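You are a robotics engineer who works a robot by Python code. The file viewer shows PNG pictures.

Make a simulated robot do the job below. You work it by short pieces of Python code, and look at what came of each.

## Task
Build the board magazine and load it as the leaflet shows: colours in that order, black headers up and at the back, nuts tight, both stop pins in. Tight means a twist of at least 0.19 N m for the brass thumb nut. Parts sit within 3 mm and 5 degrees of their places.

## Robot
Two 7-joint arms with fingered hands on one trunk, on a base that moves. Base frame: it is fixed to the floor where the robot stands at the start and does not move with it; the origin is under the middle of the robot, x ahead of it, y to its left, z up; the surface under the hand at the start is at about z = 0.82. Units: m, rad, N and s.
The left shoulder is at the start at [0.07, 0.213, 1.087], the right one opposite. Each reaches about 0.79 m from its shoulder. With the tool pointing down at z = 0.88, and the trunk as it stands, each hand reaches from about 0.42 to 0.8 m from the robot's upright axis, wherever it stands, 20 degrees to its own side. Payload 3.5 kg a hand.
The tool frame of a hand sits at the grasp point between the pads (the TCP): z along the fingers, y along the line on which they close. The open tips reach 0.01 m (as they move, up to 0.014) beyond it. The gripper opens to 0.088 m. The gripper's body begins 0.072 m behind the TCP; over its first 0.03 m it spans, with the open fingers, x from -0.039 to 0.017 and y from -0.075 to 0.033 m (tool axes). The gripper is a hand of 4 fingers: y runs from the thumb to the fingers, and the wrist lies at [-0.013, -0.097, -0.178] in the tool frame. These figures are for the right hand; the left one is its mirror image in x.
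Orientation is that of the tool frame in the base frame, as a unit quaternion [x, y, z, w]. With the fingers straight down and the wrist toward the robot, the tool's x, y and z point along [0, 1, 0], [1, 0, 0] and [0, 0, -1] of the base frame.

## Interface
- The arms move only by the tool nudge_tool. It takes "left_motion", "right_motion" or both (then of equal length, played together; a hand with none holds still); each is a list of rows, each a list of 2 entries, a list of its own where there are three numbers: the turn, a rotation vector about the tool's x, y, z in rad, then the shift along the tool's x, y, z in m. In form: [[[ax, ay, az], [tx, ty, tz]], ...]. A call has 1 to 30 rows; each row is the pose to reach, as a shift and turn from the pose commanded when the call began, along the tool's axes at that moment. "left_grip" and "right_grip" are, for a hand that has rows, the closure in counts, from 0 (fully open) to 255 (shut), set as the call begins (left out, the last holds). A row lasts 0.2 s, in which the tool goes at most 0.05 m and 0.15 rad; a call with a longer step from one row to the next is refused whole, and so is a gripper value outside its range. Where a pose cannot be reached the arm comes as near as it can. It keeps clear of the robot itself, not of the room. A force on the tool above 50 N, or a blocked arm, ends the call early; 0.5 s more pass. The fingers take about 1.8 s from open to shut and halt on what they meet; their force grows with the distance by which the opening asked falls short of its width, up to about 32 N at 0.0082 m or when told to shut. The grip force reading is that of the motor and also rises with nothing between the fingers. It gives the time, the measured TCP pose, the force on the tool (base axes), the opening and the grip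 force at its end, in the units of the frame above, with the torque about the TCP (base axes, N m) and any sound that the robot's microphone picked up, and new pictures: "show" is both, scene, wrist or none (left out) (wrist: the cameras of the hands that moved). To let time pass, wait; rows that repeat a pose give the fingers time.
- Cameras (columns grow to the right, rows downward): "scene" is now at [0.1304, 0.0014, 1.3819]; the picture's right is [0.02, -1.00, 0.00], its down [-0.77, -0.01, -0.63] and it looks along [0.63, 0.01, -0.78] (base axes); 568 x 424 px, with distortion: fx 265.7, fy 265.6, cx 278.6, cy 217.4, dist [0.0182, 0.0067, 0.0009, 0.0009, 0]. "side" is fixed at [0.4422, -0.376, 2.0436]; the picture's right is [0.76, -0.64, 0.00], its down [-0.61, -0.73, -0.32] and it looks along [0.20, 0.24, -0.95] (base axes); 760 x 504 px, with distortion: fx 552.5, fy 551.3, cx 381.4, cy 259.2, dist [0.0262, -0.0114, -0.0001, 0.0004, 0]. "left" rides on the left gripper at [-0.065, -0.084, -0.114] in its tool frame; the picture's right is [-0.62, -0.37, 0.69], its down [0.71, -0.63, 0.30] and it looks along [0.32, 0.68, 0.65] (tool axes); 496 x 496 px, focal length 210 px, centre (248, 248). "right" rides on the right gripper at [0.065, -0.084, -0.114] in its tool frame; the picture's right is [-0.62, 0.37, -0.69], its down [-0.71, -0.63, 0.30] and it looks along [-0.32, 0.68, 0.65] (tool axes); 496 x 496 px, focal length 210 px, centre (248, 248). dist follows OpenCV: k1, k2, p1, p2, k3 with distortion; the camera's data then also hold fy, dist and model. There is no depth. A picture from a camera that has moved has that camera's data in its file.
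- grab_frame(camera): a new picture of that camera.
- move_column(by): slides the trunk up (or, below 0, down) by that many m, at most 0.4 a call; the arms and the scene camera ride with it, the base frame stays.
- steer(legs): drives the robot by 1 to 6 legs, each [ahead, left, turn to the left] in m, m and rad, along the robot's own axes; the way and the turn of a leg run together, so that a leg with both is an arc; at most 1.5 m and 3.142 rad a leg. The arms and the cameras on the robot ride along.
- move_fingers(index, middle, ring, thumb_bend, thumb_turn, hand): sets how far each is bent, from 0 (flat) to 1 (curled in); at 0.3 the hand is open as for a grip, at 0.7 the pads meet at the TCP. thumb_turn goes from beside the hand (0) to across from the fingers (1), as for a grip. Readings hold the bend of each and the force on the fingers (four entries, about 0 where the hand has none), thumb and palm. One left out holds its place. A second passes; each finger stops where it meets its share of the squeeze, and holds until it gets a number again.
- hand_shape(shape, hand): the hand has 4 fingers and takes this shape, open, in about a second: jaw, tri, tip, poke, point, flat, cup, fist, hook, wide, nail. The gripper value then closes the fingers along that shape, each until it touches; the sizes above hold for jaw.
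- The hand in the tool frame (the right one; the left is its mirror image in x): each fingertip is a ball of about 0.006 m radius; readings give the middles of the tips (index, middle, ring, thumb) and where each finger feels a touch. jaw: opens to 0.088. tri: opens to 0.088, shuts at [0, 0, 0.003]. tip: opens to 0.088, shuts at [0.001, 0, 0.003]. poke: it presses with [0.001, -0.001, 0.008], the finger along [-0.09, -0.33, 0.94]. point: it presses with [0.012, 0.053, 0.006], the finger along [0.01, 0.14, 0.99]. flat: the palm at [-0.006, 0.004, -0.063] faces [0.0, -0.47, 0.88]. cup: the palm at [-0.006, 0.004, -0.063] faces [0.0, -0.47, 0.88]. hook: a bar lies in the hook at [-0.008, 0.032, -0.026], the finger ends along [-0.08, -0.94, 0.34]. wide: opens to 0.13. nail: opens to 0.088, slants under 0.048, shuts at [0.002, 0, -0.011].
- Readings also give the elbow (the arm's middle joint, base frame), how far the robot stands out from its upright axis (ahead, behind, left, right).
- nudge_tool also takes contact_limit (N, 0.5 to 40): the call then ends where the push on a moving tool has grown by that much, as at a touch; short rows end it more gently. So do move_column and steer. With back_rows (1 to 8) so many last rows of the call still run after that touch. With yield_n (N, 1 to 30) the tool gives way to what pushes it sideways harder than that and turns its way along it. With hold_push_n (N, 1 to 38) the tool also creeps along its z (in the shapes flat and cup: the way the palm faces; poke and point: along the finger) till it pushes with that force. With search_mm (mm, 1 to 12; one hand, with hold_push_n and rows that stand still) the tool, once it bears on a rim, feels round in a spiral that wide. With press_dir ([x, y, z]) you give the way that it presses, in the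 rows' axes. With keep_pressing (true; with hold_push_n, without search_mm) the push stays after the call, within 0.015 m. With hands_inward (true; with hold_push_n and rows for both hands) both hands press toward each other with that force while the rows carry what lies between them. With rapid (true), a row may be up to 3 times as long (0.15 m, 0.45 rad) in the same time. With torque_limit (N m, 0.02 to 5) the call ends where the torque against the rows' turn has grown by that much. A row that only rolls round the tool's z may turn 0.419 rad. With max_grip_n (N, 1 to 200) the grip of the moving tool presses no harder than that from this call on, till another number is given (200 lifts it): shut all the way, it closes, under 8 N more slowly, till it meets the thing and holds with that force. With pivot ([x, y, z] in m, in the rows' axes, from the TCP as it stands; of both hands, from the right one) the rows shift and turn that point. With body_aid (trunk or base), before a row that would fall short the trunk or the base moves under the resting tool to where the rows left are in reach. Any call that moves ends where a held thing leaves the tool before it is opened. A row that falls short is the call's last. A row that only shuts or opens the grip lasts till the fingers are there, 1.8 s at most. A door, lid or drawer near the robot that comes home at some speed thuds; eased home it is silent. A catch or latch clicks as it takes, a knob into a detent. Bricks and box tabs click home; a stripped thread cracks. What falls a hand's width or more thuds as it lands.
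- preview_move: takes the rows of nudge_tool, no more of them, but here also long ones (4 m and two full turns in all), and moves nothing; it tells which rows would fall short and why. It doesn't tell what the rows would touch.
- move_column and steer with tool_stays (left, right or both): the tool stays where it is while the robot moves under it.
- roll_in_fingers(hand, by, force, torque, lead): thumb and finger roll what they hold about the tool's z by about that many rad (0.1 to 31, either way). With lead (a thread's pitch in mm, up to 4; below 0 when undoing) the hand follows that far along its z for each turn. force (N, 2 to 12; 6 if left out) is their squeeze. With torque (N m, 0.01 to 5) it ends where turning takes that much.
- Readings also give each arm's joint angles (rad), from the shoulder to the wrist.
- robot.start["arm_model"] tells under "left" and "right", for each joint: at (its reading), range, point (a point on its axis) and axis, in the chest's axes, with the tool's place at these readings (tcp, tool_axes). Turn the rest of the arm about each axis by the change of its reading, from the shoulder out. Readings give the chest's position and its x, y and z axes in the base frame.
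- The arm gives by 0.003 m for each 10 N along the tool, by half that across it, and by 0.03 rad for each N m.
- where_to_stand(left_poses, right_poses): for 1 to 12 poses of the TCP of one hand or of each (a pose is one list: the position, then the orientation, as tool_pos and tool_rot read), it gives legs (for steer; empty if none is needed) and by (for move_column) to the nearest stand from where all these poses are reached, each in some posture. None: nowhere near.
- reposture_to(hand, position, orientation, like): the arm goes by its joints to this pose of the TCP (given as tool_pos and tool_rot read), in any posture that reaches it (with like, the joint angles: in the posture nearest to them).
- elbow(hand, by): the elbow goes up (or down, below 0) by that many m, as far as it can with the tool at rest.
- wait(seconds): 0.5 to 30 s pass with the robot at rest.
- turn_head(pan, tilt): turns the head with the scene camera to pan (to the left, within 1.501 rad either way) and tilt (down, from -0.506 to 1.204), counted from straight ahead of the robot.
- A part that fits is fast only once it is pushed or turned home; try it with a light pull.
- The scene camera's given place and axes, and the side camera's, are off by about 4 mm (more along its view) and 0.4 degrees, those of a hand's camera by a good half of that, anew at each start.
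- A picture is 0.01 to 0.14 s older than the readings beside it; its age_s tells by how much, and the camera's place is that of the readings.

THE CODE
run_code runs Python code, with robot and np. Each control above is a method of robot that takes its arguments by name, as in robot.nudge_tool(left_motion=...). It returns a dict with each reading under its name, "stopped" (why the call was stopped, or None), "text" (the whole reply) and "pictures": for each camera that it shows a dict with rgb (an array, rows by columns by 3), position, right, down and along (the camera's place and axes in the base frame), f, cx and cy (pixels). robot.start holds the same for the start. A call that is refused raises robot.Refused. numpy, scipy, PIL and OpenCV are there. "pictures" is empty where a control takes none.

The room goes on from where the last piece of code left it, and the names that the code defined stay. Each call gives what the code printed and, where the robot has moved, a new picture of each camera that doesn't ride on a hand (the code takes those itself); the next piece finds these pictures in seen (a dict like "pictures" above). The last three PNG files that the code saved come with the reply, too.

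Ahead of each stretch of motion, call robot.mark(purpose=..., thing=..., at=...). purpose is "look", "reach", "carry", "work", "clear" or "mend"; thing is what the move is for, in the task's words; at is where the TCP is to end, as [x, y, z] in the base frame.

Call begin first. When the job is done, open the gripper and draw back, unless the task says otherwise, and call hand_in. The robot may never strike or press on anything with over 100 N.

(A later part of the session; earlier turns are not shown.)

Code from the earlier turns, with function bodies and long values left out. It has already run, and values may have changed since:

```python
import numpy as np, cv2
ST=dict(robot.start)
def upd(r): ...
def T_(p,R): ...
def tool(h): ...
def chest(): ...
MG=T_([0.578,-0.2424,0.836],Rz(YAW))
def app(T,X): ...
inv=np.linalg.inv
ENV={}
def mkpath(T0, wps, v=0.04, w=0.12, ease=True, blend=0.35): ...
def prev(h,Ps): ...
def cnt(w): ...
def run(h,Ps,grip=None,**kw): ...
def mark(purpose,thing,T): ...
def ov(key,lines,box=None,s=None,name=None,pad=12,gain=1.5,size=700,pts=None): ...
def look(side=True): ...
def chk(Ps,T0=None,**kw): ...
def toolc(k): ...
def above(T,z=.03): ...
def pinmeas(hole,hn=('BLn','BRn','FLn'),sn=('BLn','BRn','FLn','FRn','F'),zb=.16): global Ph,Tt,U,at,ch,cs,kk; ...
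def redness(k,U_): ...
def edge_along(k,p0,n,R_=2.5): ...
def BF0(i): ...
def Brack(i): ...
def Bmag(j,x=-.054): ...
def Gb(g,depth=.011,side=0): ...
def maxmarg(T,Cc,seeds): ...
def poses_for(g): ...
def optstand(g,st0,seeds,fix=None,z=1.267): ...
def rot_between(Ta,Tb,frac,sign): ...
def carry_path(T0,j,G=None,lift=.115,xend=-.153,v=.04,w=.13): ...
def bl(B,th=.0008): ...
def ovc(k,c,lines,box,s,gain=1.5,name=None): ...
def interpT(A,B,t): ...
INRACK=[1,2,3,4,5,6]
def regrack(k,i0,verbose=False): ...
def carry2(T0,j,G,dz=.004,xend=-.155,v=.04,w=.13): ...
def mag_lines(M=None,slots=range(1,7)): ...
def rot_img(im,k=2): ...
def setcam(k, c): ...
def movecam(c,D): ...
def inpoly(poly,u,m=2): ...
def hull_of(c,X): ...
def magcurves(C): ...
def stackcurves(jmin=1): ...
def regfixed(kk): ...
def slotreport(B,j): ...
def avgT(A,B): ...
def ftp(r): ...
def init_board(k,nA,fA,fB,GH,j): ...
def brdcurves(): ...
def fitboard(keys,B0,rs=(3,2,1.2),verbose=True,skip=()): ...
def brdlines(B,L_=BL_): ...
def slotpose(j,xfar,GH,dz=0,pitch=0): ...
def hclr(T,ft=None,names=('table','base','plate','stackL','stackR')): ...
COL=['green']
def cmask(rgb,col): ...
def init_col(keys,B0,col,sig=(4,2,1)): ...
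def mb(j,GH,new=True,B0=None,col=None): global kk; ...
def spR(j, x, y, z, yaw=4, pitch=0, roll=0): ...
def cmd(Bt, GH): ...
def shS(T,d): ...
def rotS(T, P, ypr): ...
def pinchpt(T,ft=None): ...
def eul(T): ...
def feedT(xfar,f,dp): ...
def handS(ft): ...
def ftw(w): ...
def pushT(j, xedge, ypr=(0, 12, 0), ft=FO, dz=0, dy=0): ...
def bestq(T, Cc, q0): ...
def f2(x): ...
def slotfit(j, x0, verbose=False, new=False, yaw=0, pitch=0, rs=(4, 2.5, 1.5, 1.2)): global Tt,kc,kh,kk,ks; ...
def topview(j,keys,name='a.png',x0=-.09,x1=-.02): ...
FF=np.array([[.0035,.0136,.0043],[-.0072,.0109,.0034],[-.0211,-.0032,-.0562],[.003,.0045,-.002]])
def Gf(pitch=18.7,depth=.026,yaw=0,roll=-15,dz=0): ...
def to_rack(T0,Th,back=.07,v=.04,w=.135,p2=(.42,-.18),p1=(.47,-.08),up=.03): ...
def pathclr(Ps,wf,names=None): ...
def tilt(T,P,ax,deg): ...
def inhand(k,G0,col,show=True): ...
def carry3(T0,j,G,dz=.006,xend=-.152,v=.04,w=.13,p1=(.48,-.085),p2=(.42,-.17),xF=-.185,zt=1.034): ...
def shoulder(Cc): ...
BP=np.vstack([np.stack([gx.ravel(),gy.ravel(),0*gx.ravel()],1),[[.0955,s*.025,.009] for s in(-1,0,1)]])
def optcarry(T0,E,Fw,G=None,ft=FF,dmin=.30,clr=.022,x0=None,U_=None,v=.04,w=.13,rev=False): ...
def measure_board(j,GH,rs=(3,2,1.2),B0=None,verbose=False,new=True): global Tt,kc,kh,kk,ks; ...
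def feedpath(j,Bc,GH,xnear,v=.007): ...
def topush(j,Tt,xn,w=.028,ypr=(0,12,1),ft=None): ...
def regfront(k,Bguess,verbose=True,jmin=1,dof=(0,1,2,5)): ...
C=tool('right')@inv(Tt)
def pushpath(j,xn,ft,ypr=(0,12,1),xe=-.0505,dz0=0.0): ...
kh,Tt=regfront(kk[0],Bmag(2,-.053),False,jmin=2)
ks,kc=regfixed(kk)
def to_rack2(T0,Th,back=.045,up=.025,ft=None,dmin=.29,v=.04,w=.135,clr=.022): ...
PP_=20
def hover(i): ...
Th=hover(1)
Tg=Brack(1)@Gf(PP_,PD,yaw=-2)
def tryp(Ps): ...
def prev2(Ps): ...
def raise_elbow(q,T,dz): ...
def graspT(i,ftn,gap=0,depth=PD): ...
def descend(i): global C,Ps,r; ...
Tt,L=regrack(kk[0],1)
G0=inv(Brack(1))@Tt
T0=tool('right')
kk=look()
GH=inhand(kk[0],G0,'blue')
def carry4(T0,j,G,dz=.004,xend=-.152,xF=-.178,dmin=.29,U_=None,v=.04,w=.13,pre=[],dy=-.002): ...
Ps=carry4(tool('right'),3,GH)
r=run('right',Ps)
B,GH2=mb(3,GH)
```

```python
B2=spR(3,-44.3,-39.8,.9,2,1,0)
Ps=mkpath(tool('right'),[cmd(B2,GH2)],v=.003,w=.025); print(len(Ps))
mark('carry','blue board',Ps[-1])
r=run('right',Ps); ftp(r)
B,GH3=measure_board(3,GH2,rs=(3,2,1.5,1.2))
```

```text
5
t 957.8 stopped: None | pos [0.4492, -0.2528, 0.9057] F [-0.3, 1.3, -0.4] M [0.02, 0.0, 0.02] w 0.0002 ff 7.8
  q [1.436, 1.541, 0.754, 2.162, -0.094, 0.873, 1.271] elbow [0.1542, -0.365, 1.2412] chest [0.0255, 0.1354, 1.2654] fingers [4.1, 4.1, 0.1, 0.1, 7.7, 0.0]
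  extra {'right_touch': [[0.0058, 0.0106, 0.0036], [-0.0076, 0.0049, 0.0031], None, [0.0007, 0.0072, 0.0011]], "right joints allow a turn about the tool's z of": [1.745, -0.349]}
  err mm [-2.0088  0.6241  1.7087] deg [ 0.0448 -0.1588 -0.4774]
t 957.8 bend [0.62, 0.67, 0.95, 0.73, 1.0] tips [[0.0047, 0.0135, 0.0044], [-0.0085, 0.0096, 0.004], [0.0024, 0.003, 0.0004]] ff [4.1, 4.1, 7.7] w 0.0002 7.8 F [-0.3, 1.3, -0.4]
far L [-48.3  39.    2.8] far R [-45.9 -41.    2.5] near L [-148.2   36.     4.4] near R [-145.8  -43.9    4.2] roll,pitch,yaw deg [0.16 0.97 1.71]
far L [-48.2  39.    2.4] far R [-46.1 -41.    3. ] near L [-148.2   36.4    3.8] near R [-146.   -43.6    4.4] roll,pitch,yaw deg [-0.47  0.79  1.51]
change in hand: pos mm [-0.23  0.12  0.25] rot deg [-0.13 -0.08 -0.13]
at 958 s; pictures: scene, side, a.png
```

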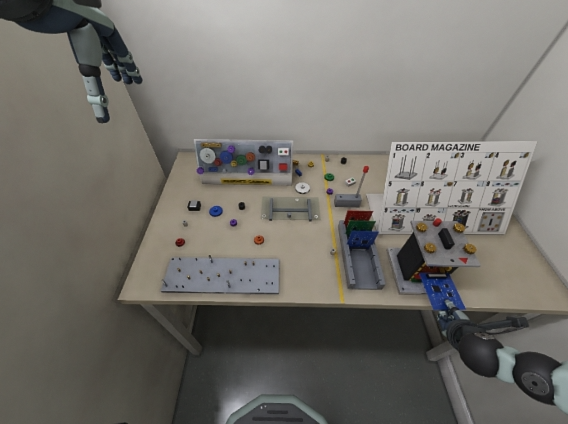

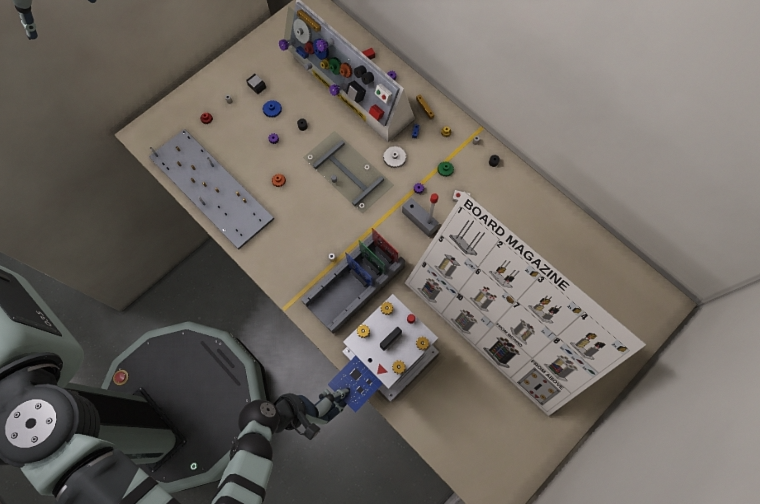

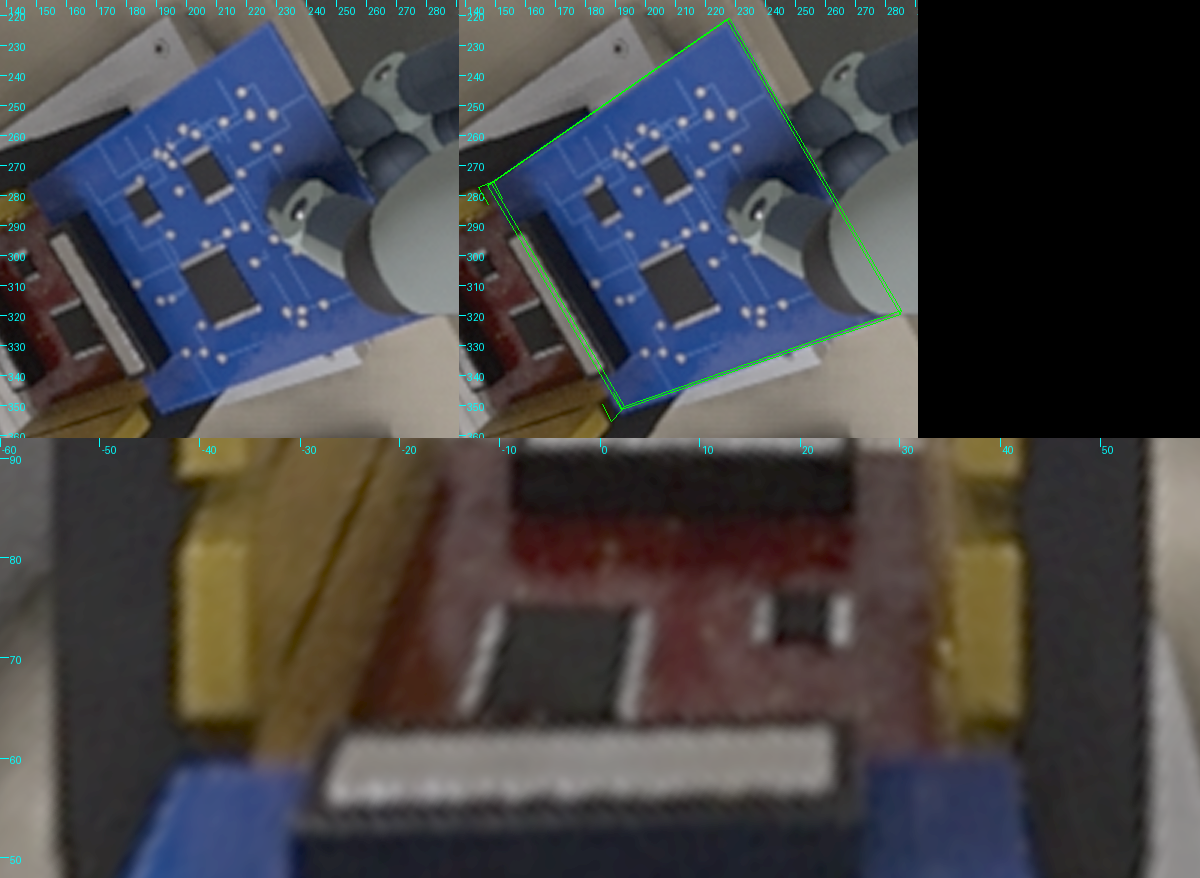

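```python
GH2=avgT(GH2,GH3); T0=tool('right')
Ps=[shS(T0,d) for d in([.7,.5,-1.4],[2.5,.8,-2],[5,.8,-2],[8,.8,-2],[11,.8,-2],[14,.9,-2],[16,1,-2])]
mark('carry','blue board',Ps[-1])
r=run('right',Ps); ftp(r)
B,GH3=measure_board(3,GH2,rs=(3,2,1.5,1.2))
ftn=np.array(r['right_fingertips']); NM=('table','base','plate','stackL','stackR','slot1','slot2')
for xn in(-.095,-.09,-.085,-.08):
    W=feedpath(3,Tt@inv(GH2),GH2,xn); print(xn,hclr(W[-1],ftn,NM),hclr(W[-1],ftw(.028),NM),bestq(W[-1],chest(),np.array(ST['right_joint angles']))[0])
```

```text
t 959.5 stopped: None | pos [0.4641, -0.2508, 0.9032] F [0.3, -0.3, -0.2] M [-0.01, 0.01, 0.01] w 0.0002 ff 8.0
  q [1.457, 1.491, 0.771, 2.126, -0.021, 0.871, 1.351] elbow [0.1732, -0.3612, 1.2388] chest [0.0257, 0.1355, 1.2654] fingers [4.0, 4.1, 0.0, 0.0, 7.6, 0.0]
  extra {'right_touch': [[0.0067, 0.0107, 0.0032], [-0.007, 0.005, 0.0027], None, [0.0014, 0.0074, 0.0014]], "right joints allow a turn about the tool's z of": [1.745, -0.349]}
  err mm [-0.9815 -0.1859 -0.5   ] deg [0.1261 0.0252 0.0971]
t 959.5 bend [0.62, 0.67, 0.95, 0.73, 1.0] tips [[0.0047, 0.0135, 0.0044], [-0.0085, 0.0096, 0.004], [0.0024, 0.003, 0.0004]] ff [4.0, 4.1, 7.6] w 0.0002 8.0 F [0.3, -0.3, -0.2]
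far L [-32.7  40.7   0.9] far R [-30.1 -39.2   0.4] near L [-132.6   37.5    3.3] near R [-130.   -42.5    2.9] roll,pitch,yaw deg [0.29 1.42 1.89]
far L [-32.6  40.8   0.7] far R [-30.1 -39.2   0.6] near L [-132.5   37.6    2.8] near R [-130.   -42.3    2.7] roll,pitch,yaw deg [0.03 1.21 1.81]
change in hand: pos mm [-0.02 -0.12  0.22] rot deg [0.33 0.34 0.15]
-0.095 [(21.2, 'slot2', 10), (36.3, 'stackL', 10)] [(16.5, 'slot2', 10), (26.4, 'stackL', 20)] 0.4
-0.09 [(17.5, 'slot2', 10), (32.5, 'stackL', 10)] [(11.8, 'slot2', 10), (23.2, 'stackL', 20)] 0.4
-0.085 [(14.4, 'slot2', 10), (29.1, 'stackL', 10)] [(7.3, 'slot2', 10), (20.6, 'stackL', 20)] 0.4
-0.08 [(12.1, 'slot2', 11), (26.1, 'stackL', 10)] [(3.4, 'slot2', 10), (18.7, 'stackL', 20)] 0.4
at 960 s; pictures: scene, side, a.png
```

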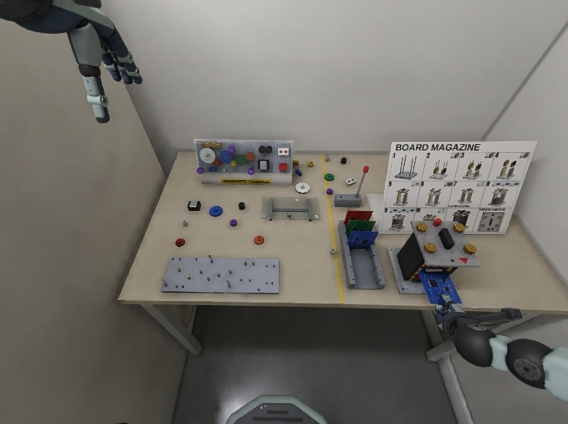

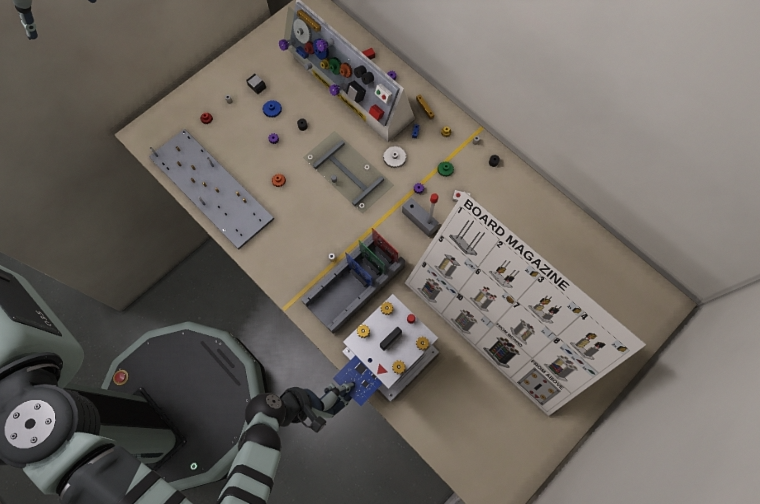

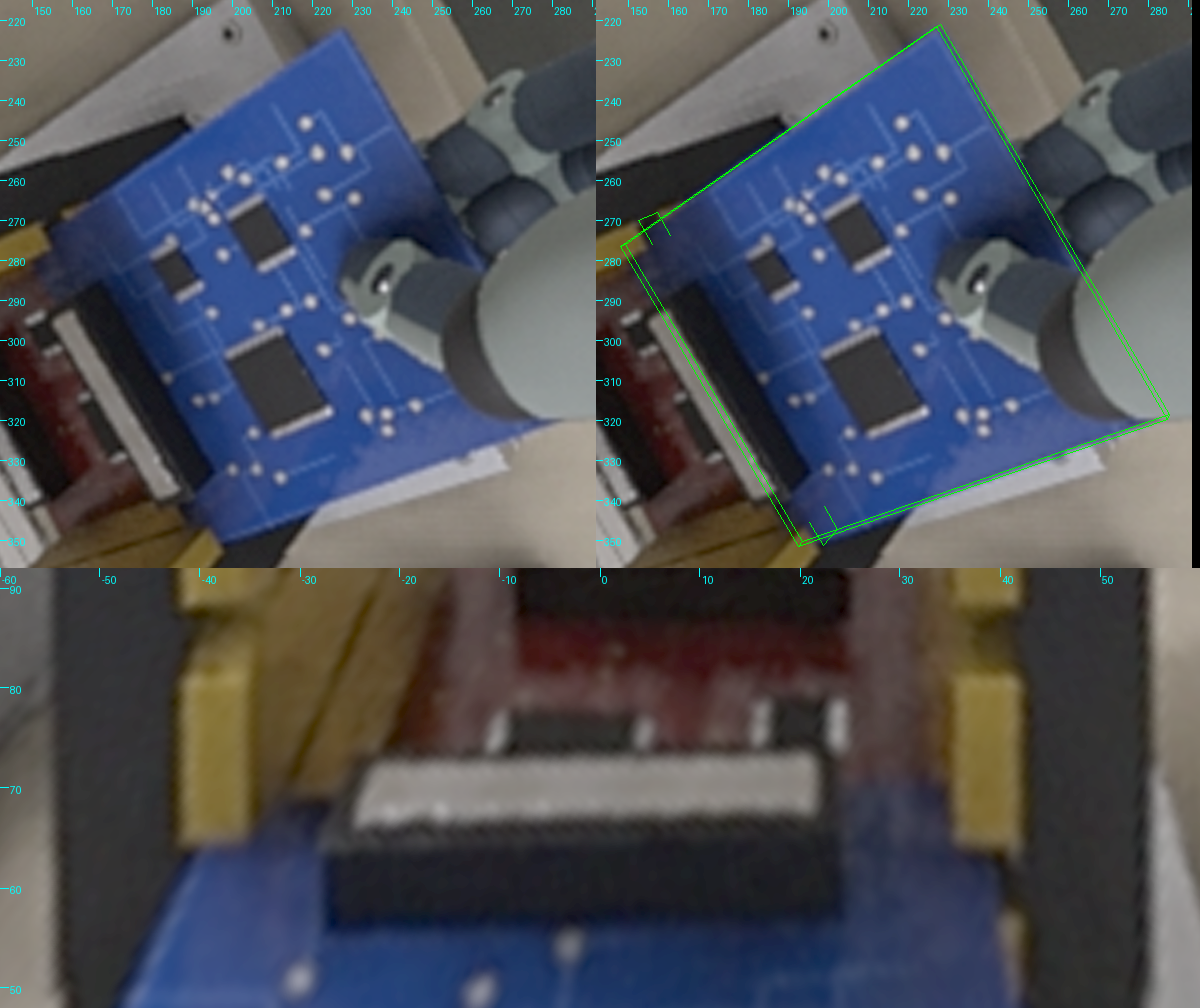

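```python
GH2=avgT(GH2,GH3)
def feed(j,xn):
    global r,kk,kh,Tt,ks,kc,Ps
    C=tool('right')@inv(Tt); W=feedpath(j,Tt@inv(GH2),GH2,xn); Ps=mkpath(tool('right'),[C@T for T in W],v=.006,w=.025); prev('right',Ps)
    mark('carry',COL[0]+' board',Ps[-1]); r=run('right',Ps); ftp(r)
    kk=look(); kh,Tt=regfront(kk[0],Bmag(j,xn),False,jmin=j); ks,kc=regfixed(kk); slotreport(Tt@inv(GH2),j); topview(j,[kh,kc],name='b.png',x0=-.12,x1=-.03)
    return np.linalg.norm(r['right_wrist_force'])<3 and not r['stopped']
def letgo(j,xn,w=.028,ypr=(0,12,1)):
    global r,kk,kh,Tt,ks,kc,Ps,ftn
    C=tool('right')@inv(Tt); W=topush(j,Tt,xn,w=w,ypr=ypr); pathclr(W,lambda i:ftw(w),NM); Ps=[C@T for T in W]; prev('right',Ps+[C@pushT(j,-.05,ypr,ft=ftw(w))])
    mark('clear',COL[0]+' board',Ps[-1]); r=run('right',Ps,grip=cnt(w)); ftp(r)
    kk=look(); kh,Tt=regfront(kk[0],Bmag(j,xn),False,jmin=j); ks,kc=regfixed(kk); ftn=np.array(r['right_fingertips'])
    print((app(inv(Bmag(j,0))@Tt,ftn)*1000).round(1).tolist(),eul(Tt),(Tt[:3,3]-tool('right')[:3,3])*1000); topview(j,[kh,kc],x0=-.12,x1=-.03)
if feed(3,-.087): letgo(3,-.087)
```

```text
every row is in reach
t 961.9 stopped: None | pos [0.5095, -0.2451, 0.9021] F [-0.4, 0.0, 0.1] M [-0.03, 0.04, 0.05] w 0.0002 ff 8.0
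  q [1.484, 1.34, 0.822, 2.009, 0.134, 0.873, 1.573] elbow [0.215, -0.3488, 1.2393] chest [0.0259, 0.1356, 1.2654] fingers [3.8, 4.1, 0.0, 0.0, 7.6, 0.0]
  extra {'right_touch': [[0.0061, 0.0111, 0.0034], [-0.007, 0.0052, 0.0033], None, [0.0011, 0.007, 0.0011]], "right joints allow a turn about the tool's z of": [1.745, -1.745]}
  err mm [1.3343 0.6331 0.5   ] deg [0.0923 0.1263 0.1803]
t 961.9 bend [0.62, 0.67, 0.95, 0.73, 1.0] tips [[0.0047, 0.0135, 0.0044], [-0.0085, 0.0096, 0.004], [0.0024, 0.003, 0.0004]] ff [3.8, 4.1, 7.6] w 0.0002 8.0 F [-0.4, 0.0, 0.1]
far L [13.6 40.2 -1.3] far R [ 13.6 -39.8  -1.5] near L [-86.4  40.2  -1.1] near R [-86.4 -39.8  -1.3] roll,pitch,yaw deg [ 0.11  0.13 -0.02]
[(7.8, 'slot2', 0, 10), (21.3, 'stackL', 0, 20), (37.0, 'base', 5, 10), (39.3, 'plate', 11, 21)]
every row is in reach
t 965.8 stopped: None | pos [0.476, -0.2561, 0.9184] F [1.0, 0.2, -0.5] M [0.0, 0.01, -0.01] w 0.0293 ff 0.2
  q [1.545, 1.644, 0.819, 2.056, 0.077, 0.422, 1.564] elbow [0.1317, -0.3667, 1.2452] chest [0.0248, 0.1339, 1.2676] fingers [0.0, 0.0, 0.0, 0.1, 0.0, 0.0]
  extra {"right joints allow a turn about the tool's z of": [1.396, -0.698]}
  err mm [-1.19   -1.6107 -0.2696] deg [-0.0899 -0.3033 -0.0863]
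t 965.8 bend [0.57, 0.57, 0.95, 0.56, 1.0] tips [[0.0068, 0.0203, 0.003], [-0.0074, 0.0198, 0.0031], [-0.0002, -0.0196, 0.0021]] ff [0.0, 0.0, 0.0] w 0.0293 0.2 F [1.0, 0.2, -0.5]
[[-102.6, -9.4, 2.6], [-102.3, 4.8, 3.3], [-145.6, 18.1, 39.1], [-95.4, -3.1, 42.0]] [-0.1 11.6  1. ] [1.0112 1.3492 1.0507]
at 966 s; pictures: scene, side, b.png, a.png
```

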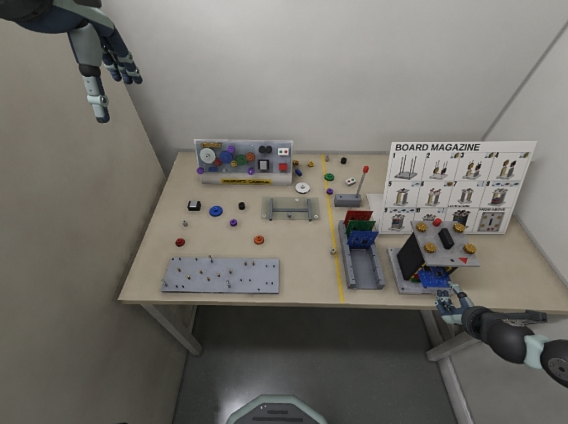

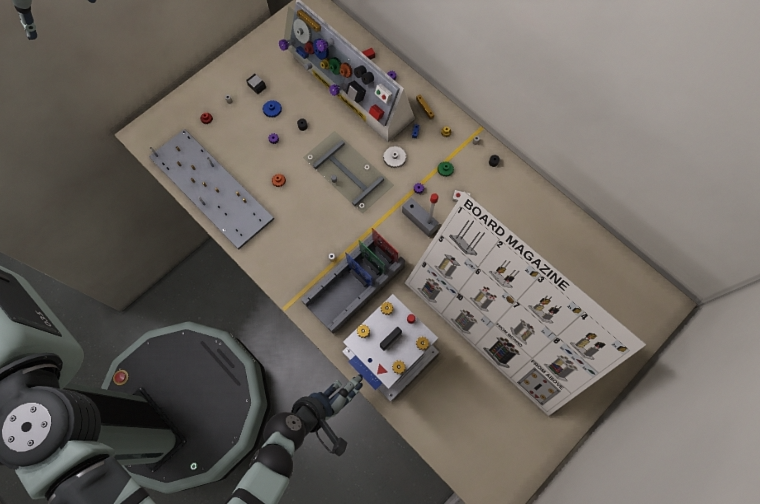

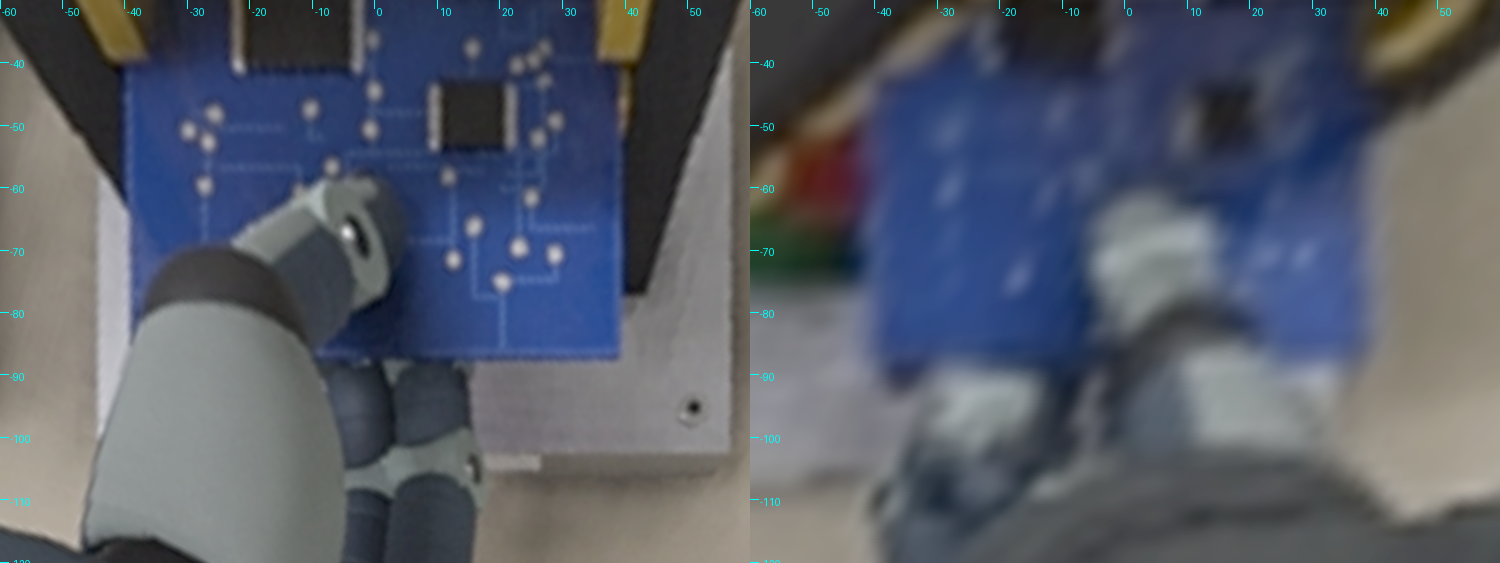

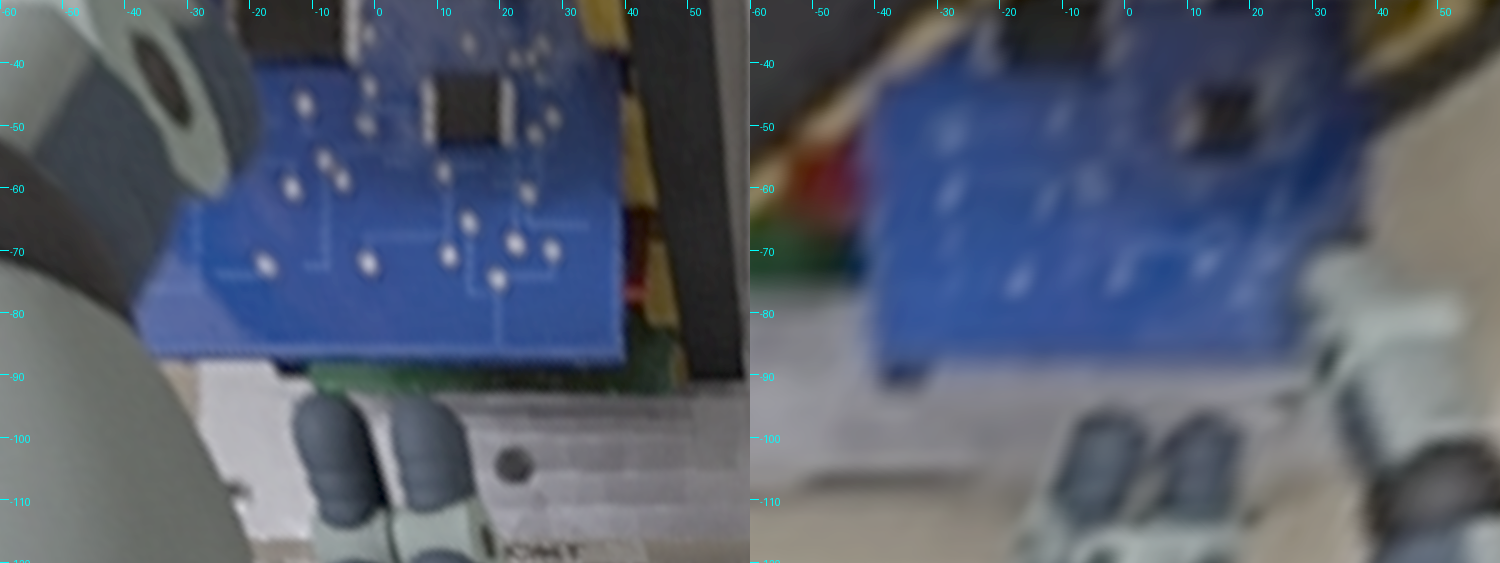

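```python
def ftw(w):
    o=w/.088; zz=.003+.001*4*o*(1-o); return np.array([[.007,.0062+w/2*.975,zz],[-.0078,.006+w/2,zz],[-.0211,-.0032,-.0562],[0,-.006-w/2*.99,zz-.001]])
def push(j,xn,ypr=(0,12,1),dz0=0):
    global r,kk,kh,Tt,ks,kc,Ps
    C=tool('right')@inv(Tt); W=pushpath(j,xn,ftn,ypr,dz0=dz0); Ps=[C@T for T in W]; pathclr(W,lambda i:ftn,NM); prev('right',Ps)
    mark('work',COL[0]+' board',Ps[-2]); r=run('right',Ps,contact_limit=3); ftp(r); print(r.get('right_touch'))
    kk=look(); kh,Tt=regfront(kk[0],Bmag(j,-.053),False,jmin=min(j,4)); ks,kc=regfixed(kk)
    print((app(inv(Bmag(j,0))@Tt,np.array(r['right_fingertips']))*1000).round(1).tolist(),eul(Tt)); topview(j,[kh,kc])
push(3,-.087)
```

```text
[(16.1, 'slot2', 9, 1), (18.2, 'plate', 9, 24)]
every row is in reach
t 968.2 stopped: None | pos [0.5209, -0.2483, 0.9158] F [-2.7, 0.6, -0.4] M [0.01, 0.03, 0.0] w 0.0295 ff 0.1
  q [1.574, 1.482, 0.831, 1.941, 0.133, 0.412, 1.696] elbow [0.1784, -0.362, 1.2449] chest [0.0246, 0.134, 1.2676] fingers [0.0, 2.1, 0.0, 0.0, 0.0, 0.0]
  extra {'right_touch': [None, [-0.0043, 0.0176, 0.0091], None, None], "right joints allow a turn about the tool's z of": [1.396, -2.094]}
  err mm [-0.6936  1.9493  0.2362] deg [0.0594 0.1846 0.0377]
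t 968.2 bend [0.57, 0.58, 0.95, 0.56, 1.0] tips [[0.0068, 0.0203, 0.003], [-0.0074, 0.0198, 0.0031], [-0.0002, -0.0196, 0.0021]] ff [0.0, 2.1, 0.0] w 0.0295 0.1 F [-2.7, 0.6, -0.4]
[None, [-0.0043, 0.0176, 0.0091], None, None]
[[-58.1, -5.8, -1.0], [-57.9, 8.4, -0.3], [-100.8, 21.6, 36.0], [-50.5, 0.5, 38.3]] [ 0.1 12.2  1. ]
at 968 s; pictures: scene, side, a.png
```

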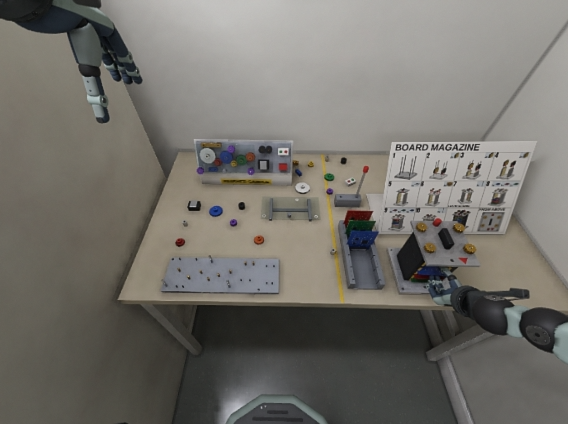

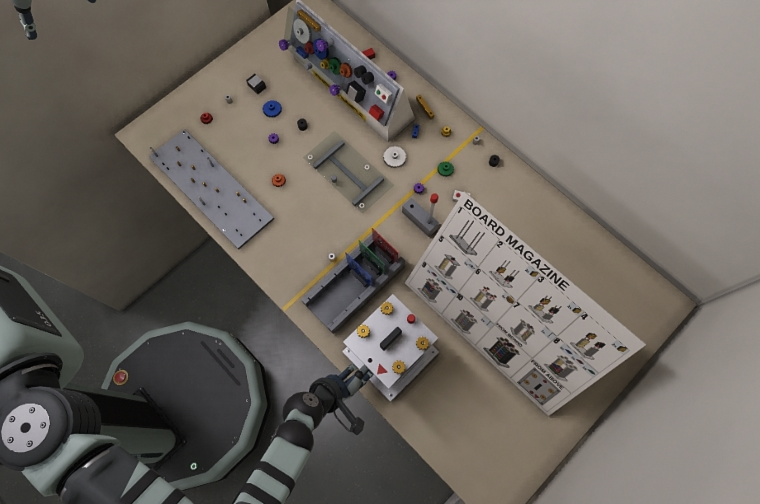

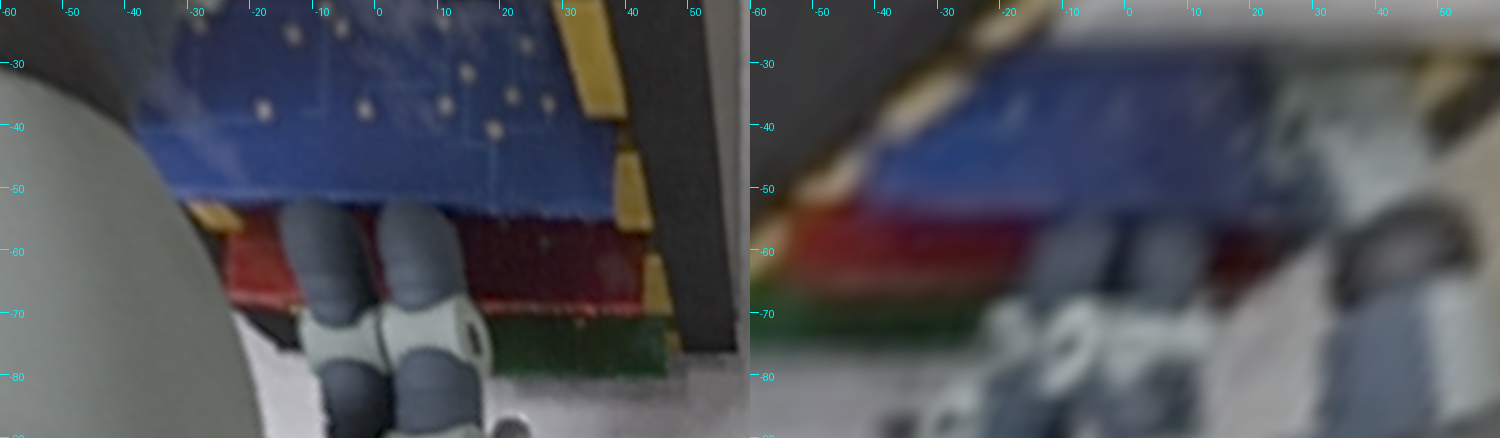

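```python
ENV['slot3']=(inv(Bmag(3,-.053)@T_([.05,0,0],np.eye(3))),np.array([.05,.04,.0008])); NM=NM+('slot3',)
def pushpath(j,xn,ft,ypr=(0,12,1),xe=-.0505,dz0=0.0,dy=-.003):
    xs=np.concatenate([[xn-.003],np.linspace(xn+.001,xe-.004,max(2,int((xe-xn)/.005))),[xe-.002,xe]])
    return [pushT(j,x,ypr,ft=ft,dy=dy,dz=dz0*max(0,(-.06-x)/(-.06-xn))+.0002) for x in xs]
PD=.013
def hover(i): return above(Brack(i)@Gf(PP_,PD,yaw=-2,dz=-.003),.038)
def plan_to(i,**kw):
    global Ps,Th,Tg
    Th=hover(i); Tg=Brack(i)@Gf(PP_,PD,yaw=-2); Ps=to_rack(tool('right'),Th,**kw); print(len(Ps))
    chk(Ps+mkpath(Th,[Tg],v=.02),w=.02,nofing=True); pathclr(Ps+[Tg],lambda i:ftw(.018)); prev2(Ps[1::2]+[interpT(Th,Tg,.5),Tg,above(Tg,.04),above(Tg,.08),above(Tg,.12)])
plan_to(4,up=.025,back=.05,p2=(.42,-.2),p1=(.48,-.10))
Ps2=to_rack2(tool('right'),Th,back=.045); print(len(Ps2)); chk(Ps2,w=.02,nofing=True); pathclr(Ps2,lambda i:ftw(.018)); prev2(Ps2[1::2]+[Tg,above(Tg,.12)])
pl=lambda P:np.linalg.norm(np.diff([T[:3,3] for T in P],axis=0),axis=1).sum(); print(pl(Ps),pl(Ps2))
```

```text
28
96 rows; ik err 0.0002; margin 0.12; q [ 1.51  0.91  0.87  1.65 -0.13  0.47 -1.42] elbow [ 0.32  -0.278  1.238] 
   [(0.037, 'plate', 'hand', 0), (0.039, 'nutFL', 'hand', 95), (0.041, 'brd4', 'hand', 95), (0.049, 'rodFL', 'hand', 94), (0.052, 'stackL', 'hand', 95), (0.053, 'nutBL', 'hand', 90)]
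[(-1.8, 'brd4', 28, 0), (14.6, 'brd5', 28, 13), (15.5, 'slot3', 0, 0), (27.0, 'plate', 16, 15), (29.3, 'slot2', 0, 0), (42.5, 'nutFL', 21, 31)]
19 every row is in reach
cost 0.0147 [[0.544, -0.081, 0.966, -0.003, -0.002, -0.003], [0.482, -0.107, 0.952, -0.001, -0.007, -0.007], [0.467, -0.173, 0.937, -0.0, -0.0, -0.003]]
28
84 rows; ik err 0.0002; margin 0.26; q [ 1.75  0.88  0.67  1.73 -0.1   0.48 -1.28] elbow [ 0.325 -0.274  1.281] 
   [(0.024, 'plate', 'hand', 54), (0.034, 'nutFL', 'hand', 60), (0.047, 'rodFL', 'hand', 60), (0.047, 'stackL', 'hand', 57), (0.058, 'nutBL', 'hand', 70), (0.067, 'stackR', 'hand', 0)]
[(13.8, 'brd4', 27, 20), (15.3, 'slot3', 0, 0), (22.4, 'plate', 13, 6), (29.0, 'slot2', 0, 0), (29.1, 'brd5', 27, 10), (34.5, 'nutFL', 19, 32)]
16 every row is in reach
0.4011658046493822 0.33524112427635994
at 968 s; pictures: scene, side
```

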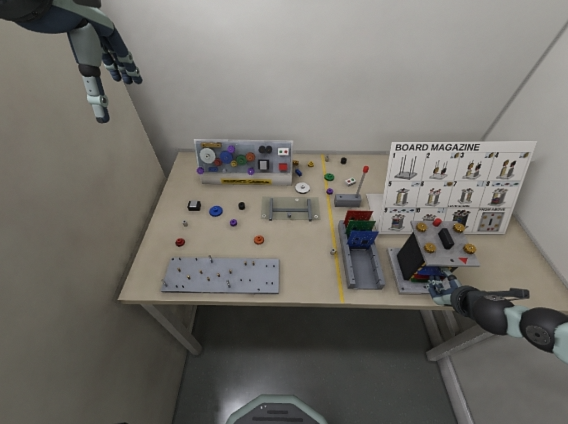

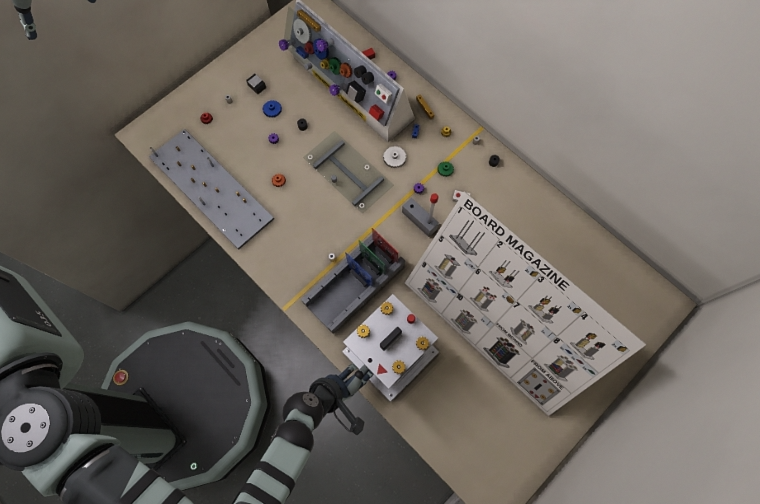

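```python
def gohover(i,Ps):
    global r,kk,Tt,L,ftn
    mark('reach',COL[0]+' board',Ps[-1]); r=run('right',Ps,grip=cnt(.018)); ftp(r)
    kk=look(); Tt,L=regrack(kk[0],i,True); ftn=np.array(r['right_fingertips'])
    print((app(inv(Brack(i))@Tt,ftn)*1000).round(1).tolist(),(Tt[:3,3]-tool('right')[:3,3])*1000); ov(kk[0],L,name='a.png',size=700)
gohover(4,Ps2)
```

```text
t 974.3 stopped: None | pos [0.632, -0.0747, 0.9481] F [-1.0, -0.4, -0.5] M [0.03, 0.02, 0.0] w 0.0186 ff 0.1
  q [1.731, 0.908, 0.716, 1.744, -0.082, 0.487, -1.318] elbow [0.3213, -0.2786, 1.2751] chest [0.0273, 0.135, 1.2669] fingers [0.0, 0.0, 0.0, 0.1, 0.0, 0.0]
  extra {"right joints allow a turn about the tool's z of": [1.222, -3.665]}
  err mm [ 1.8048 -0.2764 -0.7591] deg [-0.4103 -0.005  -0.1256]
t 974.3 bend [0.62, 0.62, 0.95, 0.62, 1.0] tips [[0.0083, 0.0144, 0.003], [-0.0068, 0.0148, 0.0031], [-0.0006, -0.016, 0.0024]] ff [0.0, 0.0, 0.0] w 0.0186 0.1 F [-1.0, -0.4, -0.5]
r239 {'t4': (7, -0.05, 0.05), 'l4': (8, 0.03, 0.11), 'r4': (6, -0.03, 0.15), 't5': (6, 0.38, 0.38), 'l5': (6, 0.07, 0.22), 't6': (4, -0.75, 0.75), 'l6': (8, -0.3, 0.37)}
sd [0.29 0.22 0.34 4.73 4.78 6.46]
[[-24.1, -7.1, -10.8], [-25.2, 7.4, -14.8], [-66.7, 26.9, 17.6], [-15.0, 9.0, 14.9]] [ 0.4701 -0.0004 -0.9793]
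r239 box (122, 217, 266, 360) s 4
at 974 s; pictures: scene, side, a.png
```

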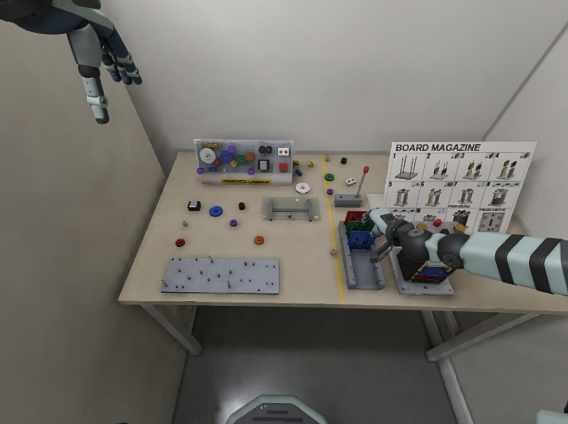

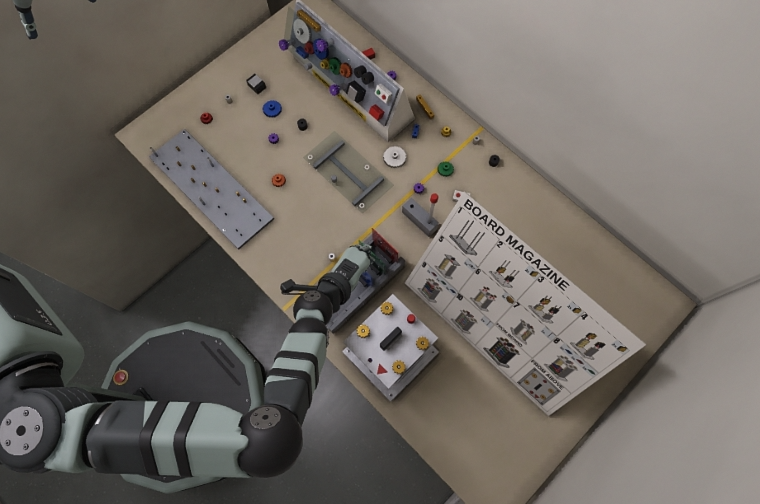

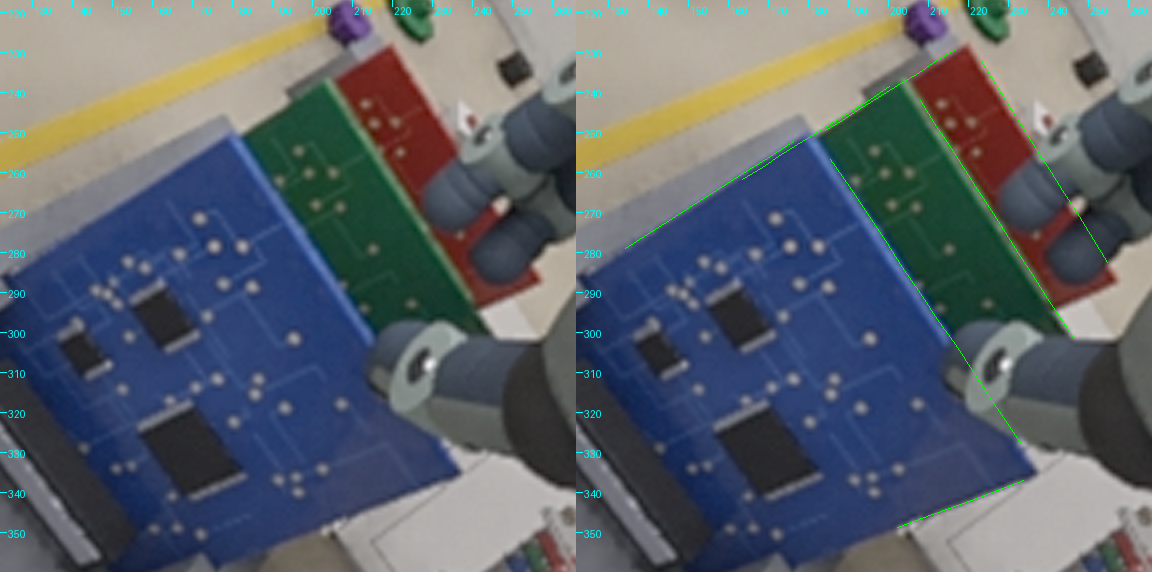

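```python
def graspT(i,ftn,gap=0,depth=None):
    depth=PD if depth is None else depth
    G=Gf(PP_,depth,yaw=-2); X=app(G,ftn); G=G.copy(); G[0,3]+=depth-X[:2,0].mean(); G[2,3]+=-.0068-gap-X[0,2]; return Brack(i)@G
def pick(i):
    global r,kk,Tt,L,ftn,G0
    descend(i); kk=look(); Tt,L=regrack(kk[0],i); X=app(inv(Brack(i))@Tt,ftn)*1000; print(X.round(1).tolist()); ov(kk[0],L,name='a.png',size=600)
    if abs(X[0,2]+6.5)>2.5 or np.linalg.norm(r['right_wrist_force'])>3: print('CHECK'); return False
    r=upd(robot.move_fingers(index=.65,middle=.69,thumb_bend=.78,hand='right')); ftp(r); print(r.get('right_touch'))
    G0=inv(Brack(i))@Tt; print((app(G0,np.array(r['right_fingertips']))*1000).round(1).tolist(),eul(MG@G0)); return True
def plancarry(i,j,**kw):
    global Ps
    ENV.pop('brd%d'%i,None)
    if i in INRACK: INRACK.remove(i)
    T0=tool('right'); lift=.06 if not INRACK else .075
    Pl=[above(T0,l/1000) for l in(3,9,18,29,42)]
    Ps=Pl+carry4(Pl[-1],j,G0,U_=above(T0,lift),dz=.005,**kw); print(len(Ps),[round(float(np.linalg.norm(b[:3,3]-a[:3,3]))*1000) for a,b in zip(Ps[:-1],Ps[1:])])
    chk(Ps[5:],T0=Ps[4],held=app(inv(G0),BP),w=.002,nofing=True); prev('right',Ps); pathclr(Ps,lambda i:FF)
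if pick(4): plancarry(4,4)
```

```text
[[-19.4, -7.2, -10.6], [-10.3, 8.9, 15.1]]
[[-10.5, -7.4, -10.3], [-1.3, 8.8, 15.4]]
[[0.0, -7.5, -9.6], [9.2, 8.6, 16.0]]
[[8.8, -7.6, -8.2], [18.1, 8.5, 17.4]]
[[13.4, -7.6, -7.0], [22.7, 8.5, 18.6]]
t 975.6 stopped: None | pos [0.6277, -0.0737, 0.9111] F [-0.1, -1.0, 0.3] M [0.02, -0.03, 0.04] w 0.0186 ff 0.1
  q [1.621, 0.862, 0.689, 1.669, -0.211, 0.482, -1.346] elbow [0.33, -0.2685, 1.2587] chest [0.0271, 0.1351, 1.2668] fingers [0.2, 0.0, 0.1, 0.0, 0.0, 0.0]
  extra {"right joints allow a turn about the tool's z of": [1.396, -3.665]}
  err mm [-0.4608  0.5896  0.658 ] deg [-0.099  -0.252   0.0229]
t 975.6 bend [0.62, 0.62, 0.95, 0.62, 1.0] tips [[0.0083, 0.0144, 0.003], [-0.0068, 0.0148, 0.0031], [-0.0006, -0.016, 0.0024]] ff [0.2, 0.0, 0.0] w 0.0186 0.1 F [-0.1, -1.0, 0.3]
None
[[12.0, -7.9, -1.2], [11.1, 6.6, -5.1], [-30.1, 26.8, 27.3], [21.3, 8.1, 24.6]]
r240 box (159, 200, 296, 341) s 4
CHECK
at 976 s; pictures: scene, side, a.png
```

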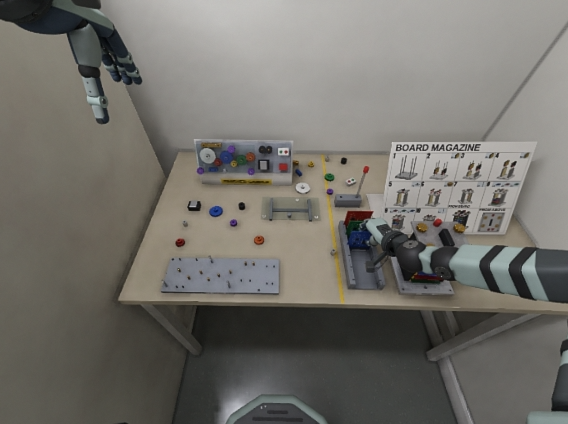

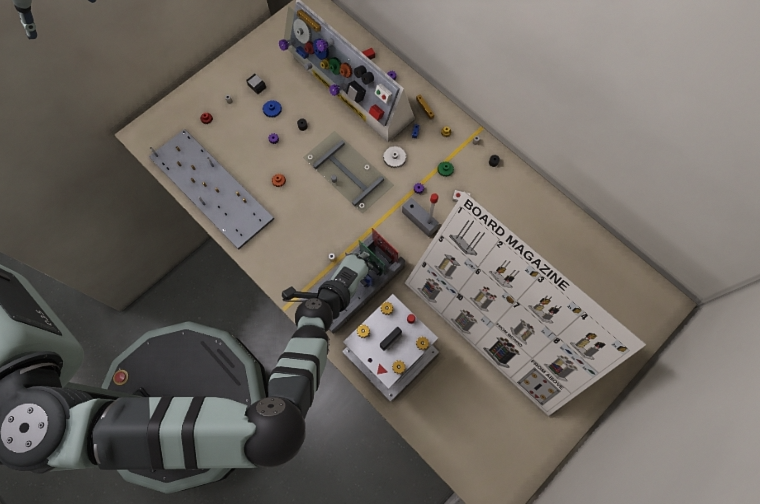

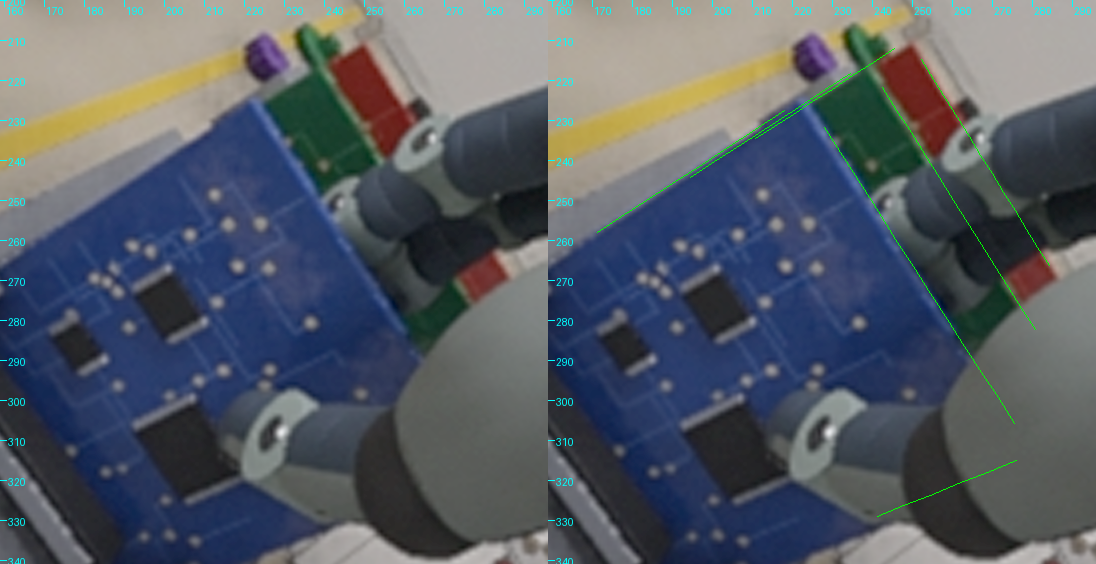

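```python
def closeon(i):
    global r,Tt,G0
    Tt=inv(C)@Ps[-1]
    r=upd(robot.move_fingers(index=.65,middle=.69,thumb_bend=.78,hand='right')); ftp(r); print(r.get('right_touch'))
    kk=look(); G0=inv(Brack(i))@Tt; print((app(G0,np.array(r['right_fingertips']))*1000).round(1).tolist(),eul(MG@G0)); ov(kk[0],brdlines(toolc(kk[0])@inv(G0)),name='a.png',size=600)
closeon(4); plancarry(4,4)
```

```text
t 976.8 bend [0.63, 0.66, 0.95, 0.74, 1.0] tips [[0.005, 0.0133, 0.0041], [-0.0103, 0.0093, 0.0042], [0.0026, 0.0028, -0.0007]] ff [3.8, 1.8, 5.4] w 0.0 5.5 F [0.1, 0.9, 0.8]
[[0.0063, 0.0092, 0.0029], [-0.0077, 0.0056, 0.0033], None, [0.0024, 0.0064, 0.0001]]
[[14.7, -4.2, -7.2], [15.3, 11.6, -7.3], [-28.7, 27.2, 21.2], [13.6, 0.9, 3.4]] [ -2.   20.  -14.1]
r241 box (119, 212, 292, 366) s 3
cost 0.0193 [[0.515, -0.094, 0.976, -0.007, -0.02, -0.004], [0.448, -0.145, 0.95, -0.001, -0.022, 0.007], [0.417, -0.211, 0.929, 0.008, -0.007, 0.011]]
32 [6, 9, 11, 13, 17, 23, 23, 23, 23, 20, 16, 14, 14, 14, 14, 13, 12, 11, 11, 11, 11, 11, 10, 7, 6, 6, 6, 6, 6, 9, 17]
81 rows; ik err 0.0002; margin 0.12; q [1.54 1.67 0.95 2.23 0.42 0.74 1.56] elbow [ 0.124 -0.368  1.25 ] 
   [(0.01, 'stackL*', 'held', 80), (0.01, 'stackR*', 'held', 80), (0.017, 'rodFR*', 'held', 80), (0.018, 'rack*', 'held', 0), (0.018, 'rodFL*', 'held', 80), (0.028, 'slot3*', 'held', 80)]
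every row is in reach
[(17.1, 'brd5', 0, 13), (20.0, 'plate', 14, 16), (37.4, 'nutFL', 11, 31), (58.9, 'nutBL', 8, 31), (72.5, 'stackL', 17, 3), (80.5, 'slot3', 31, 0)]
at 977 s; pictures: scene, side, a.png
```

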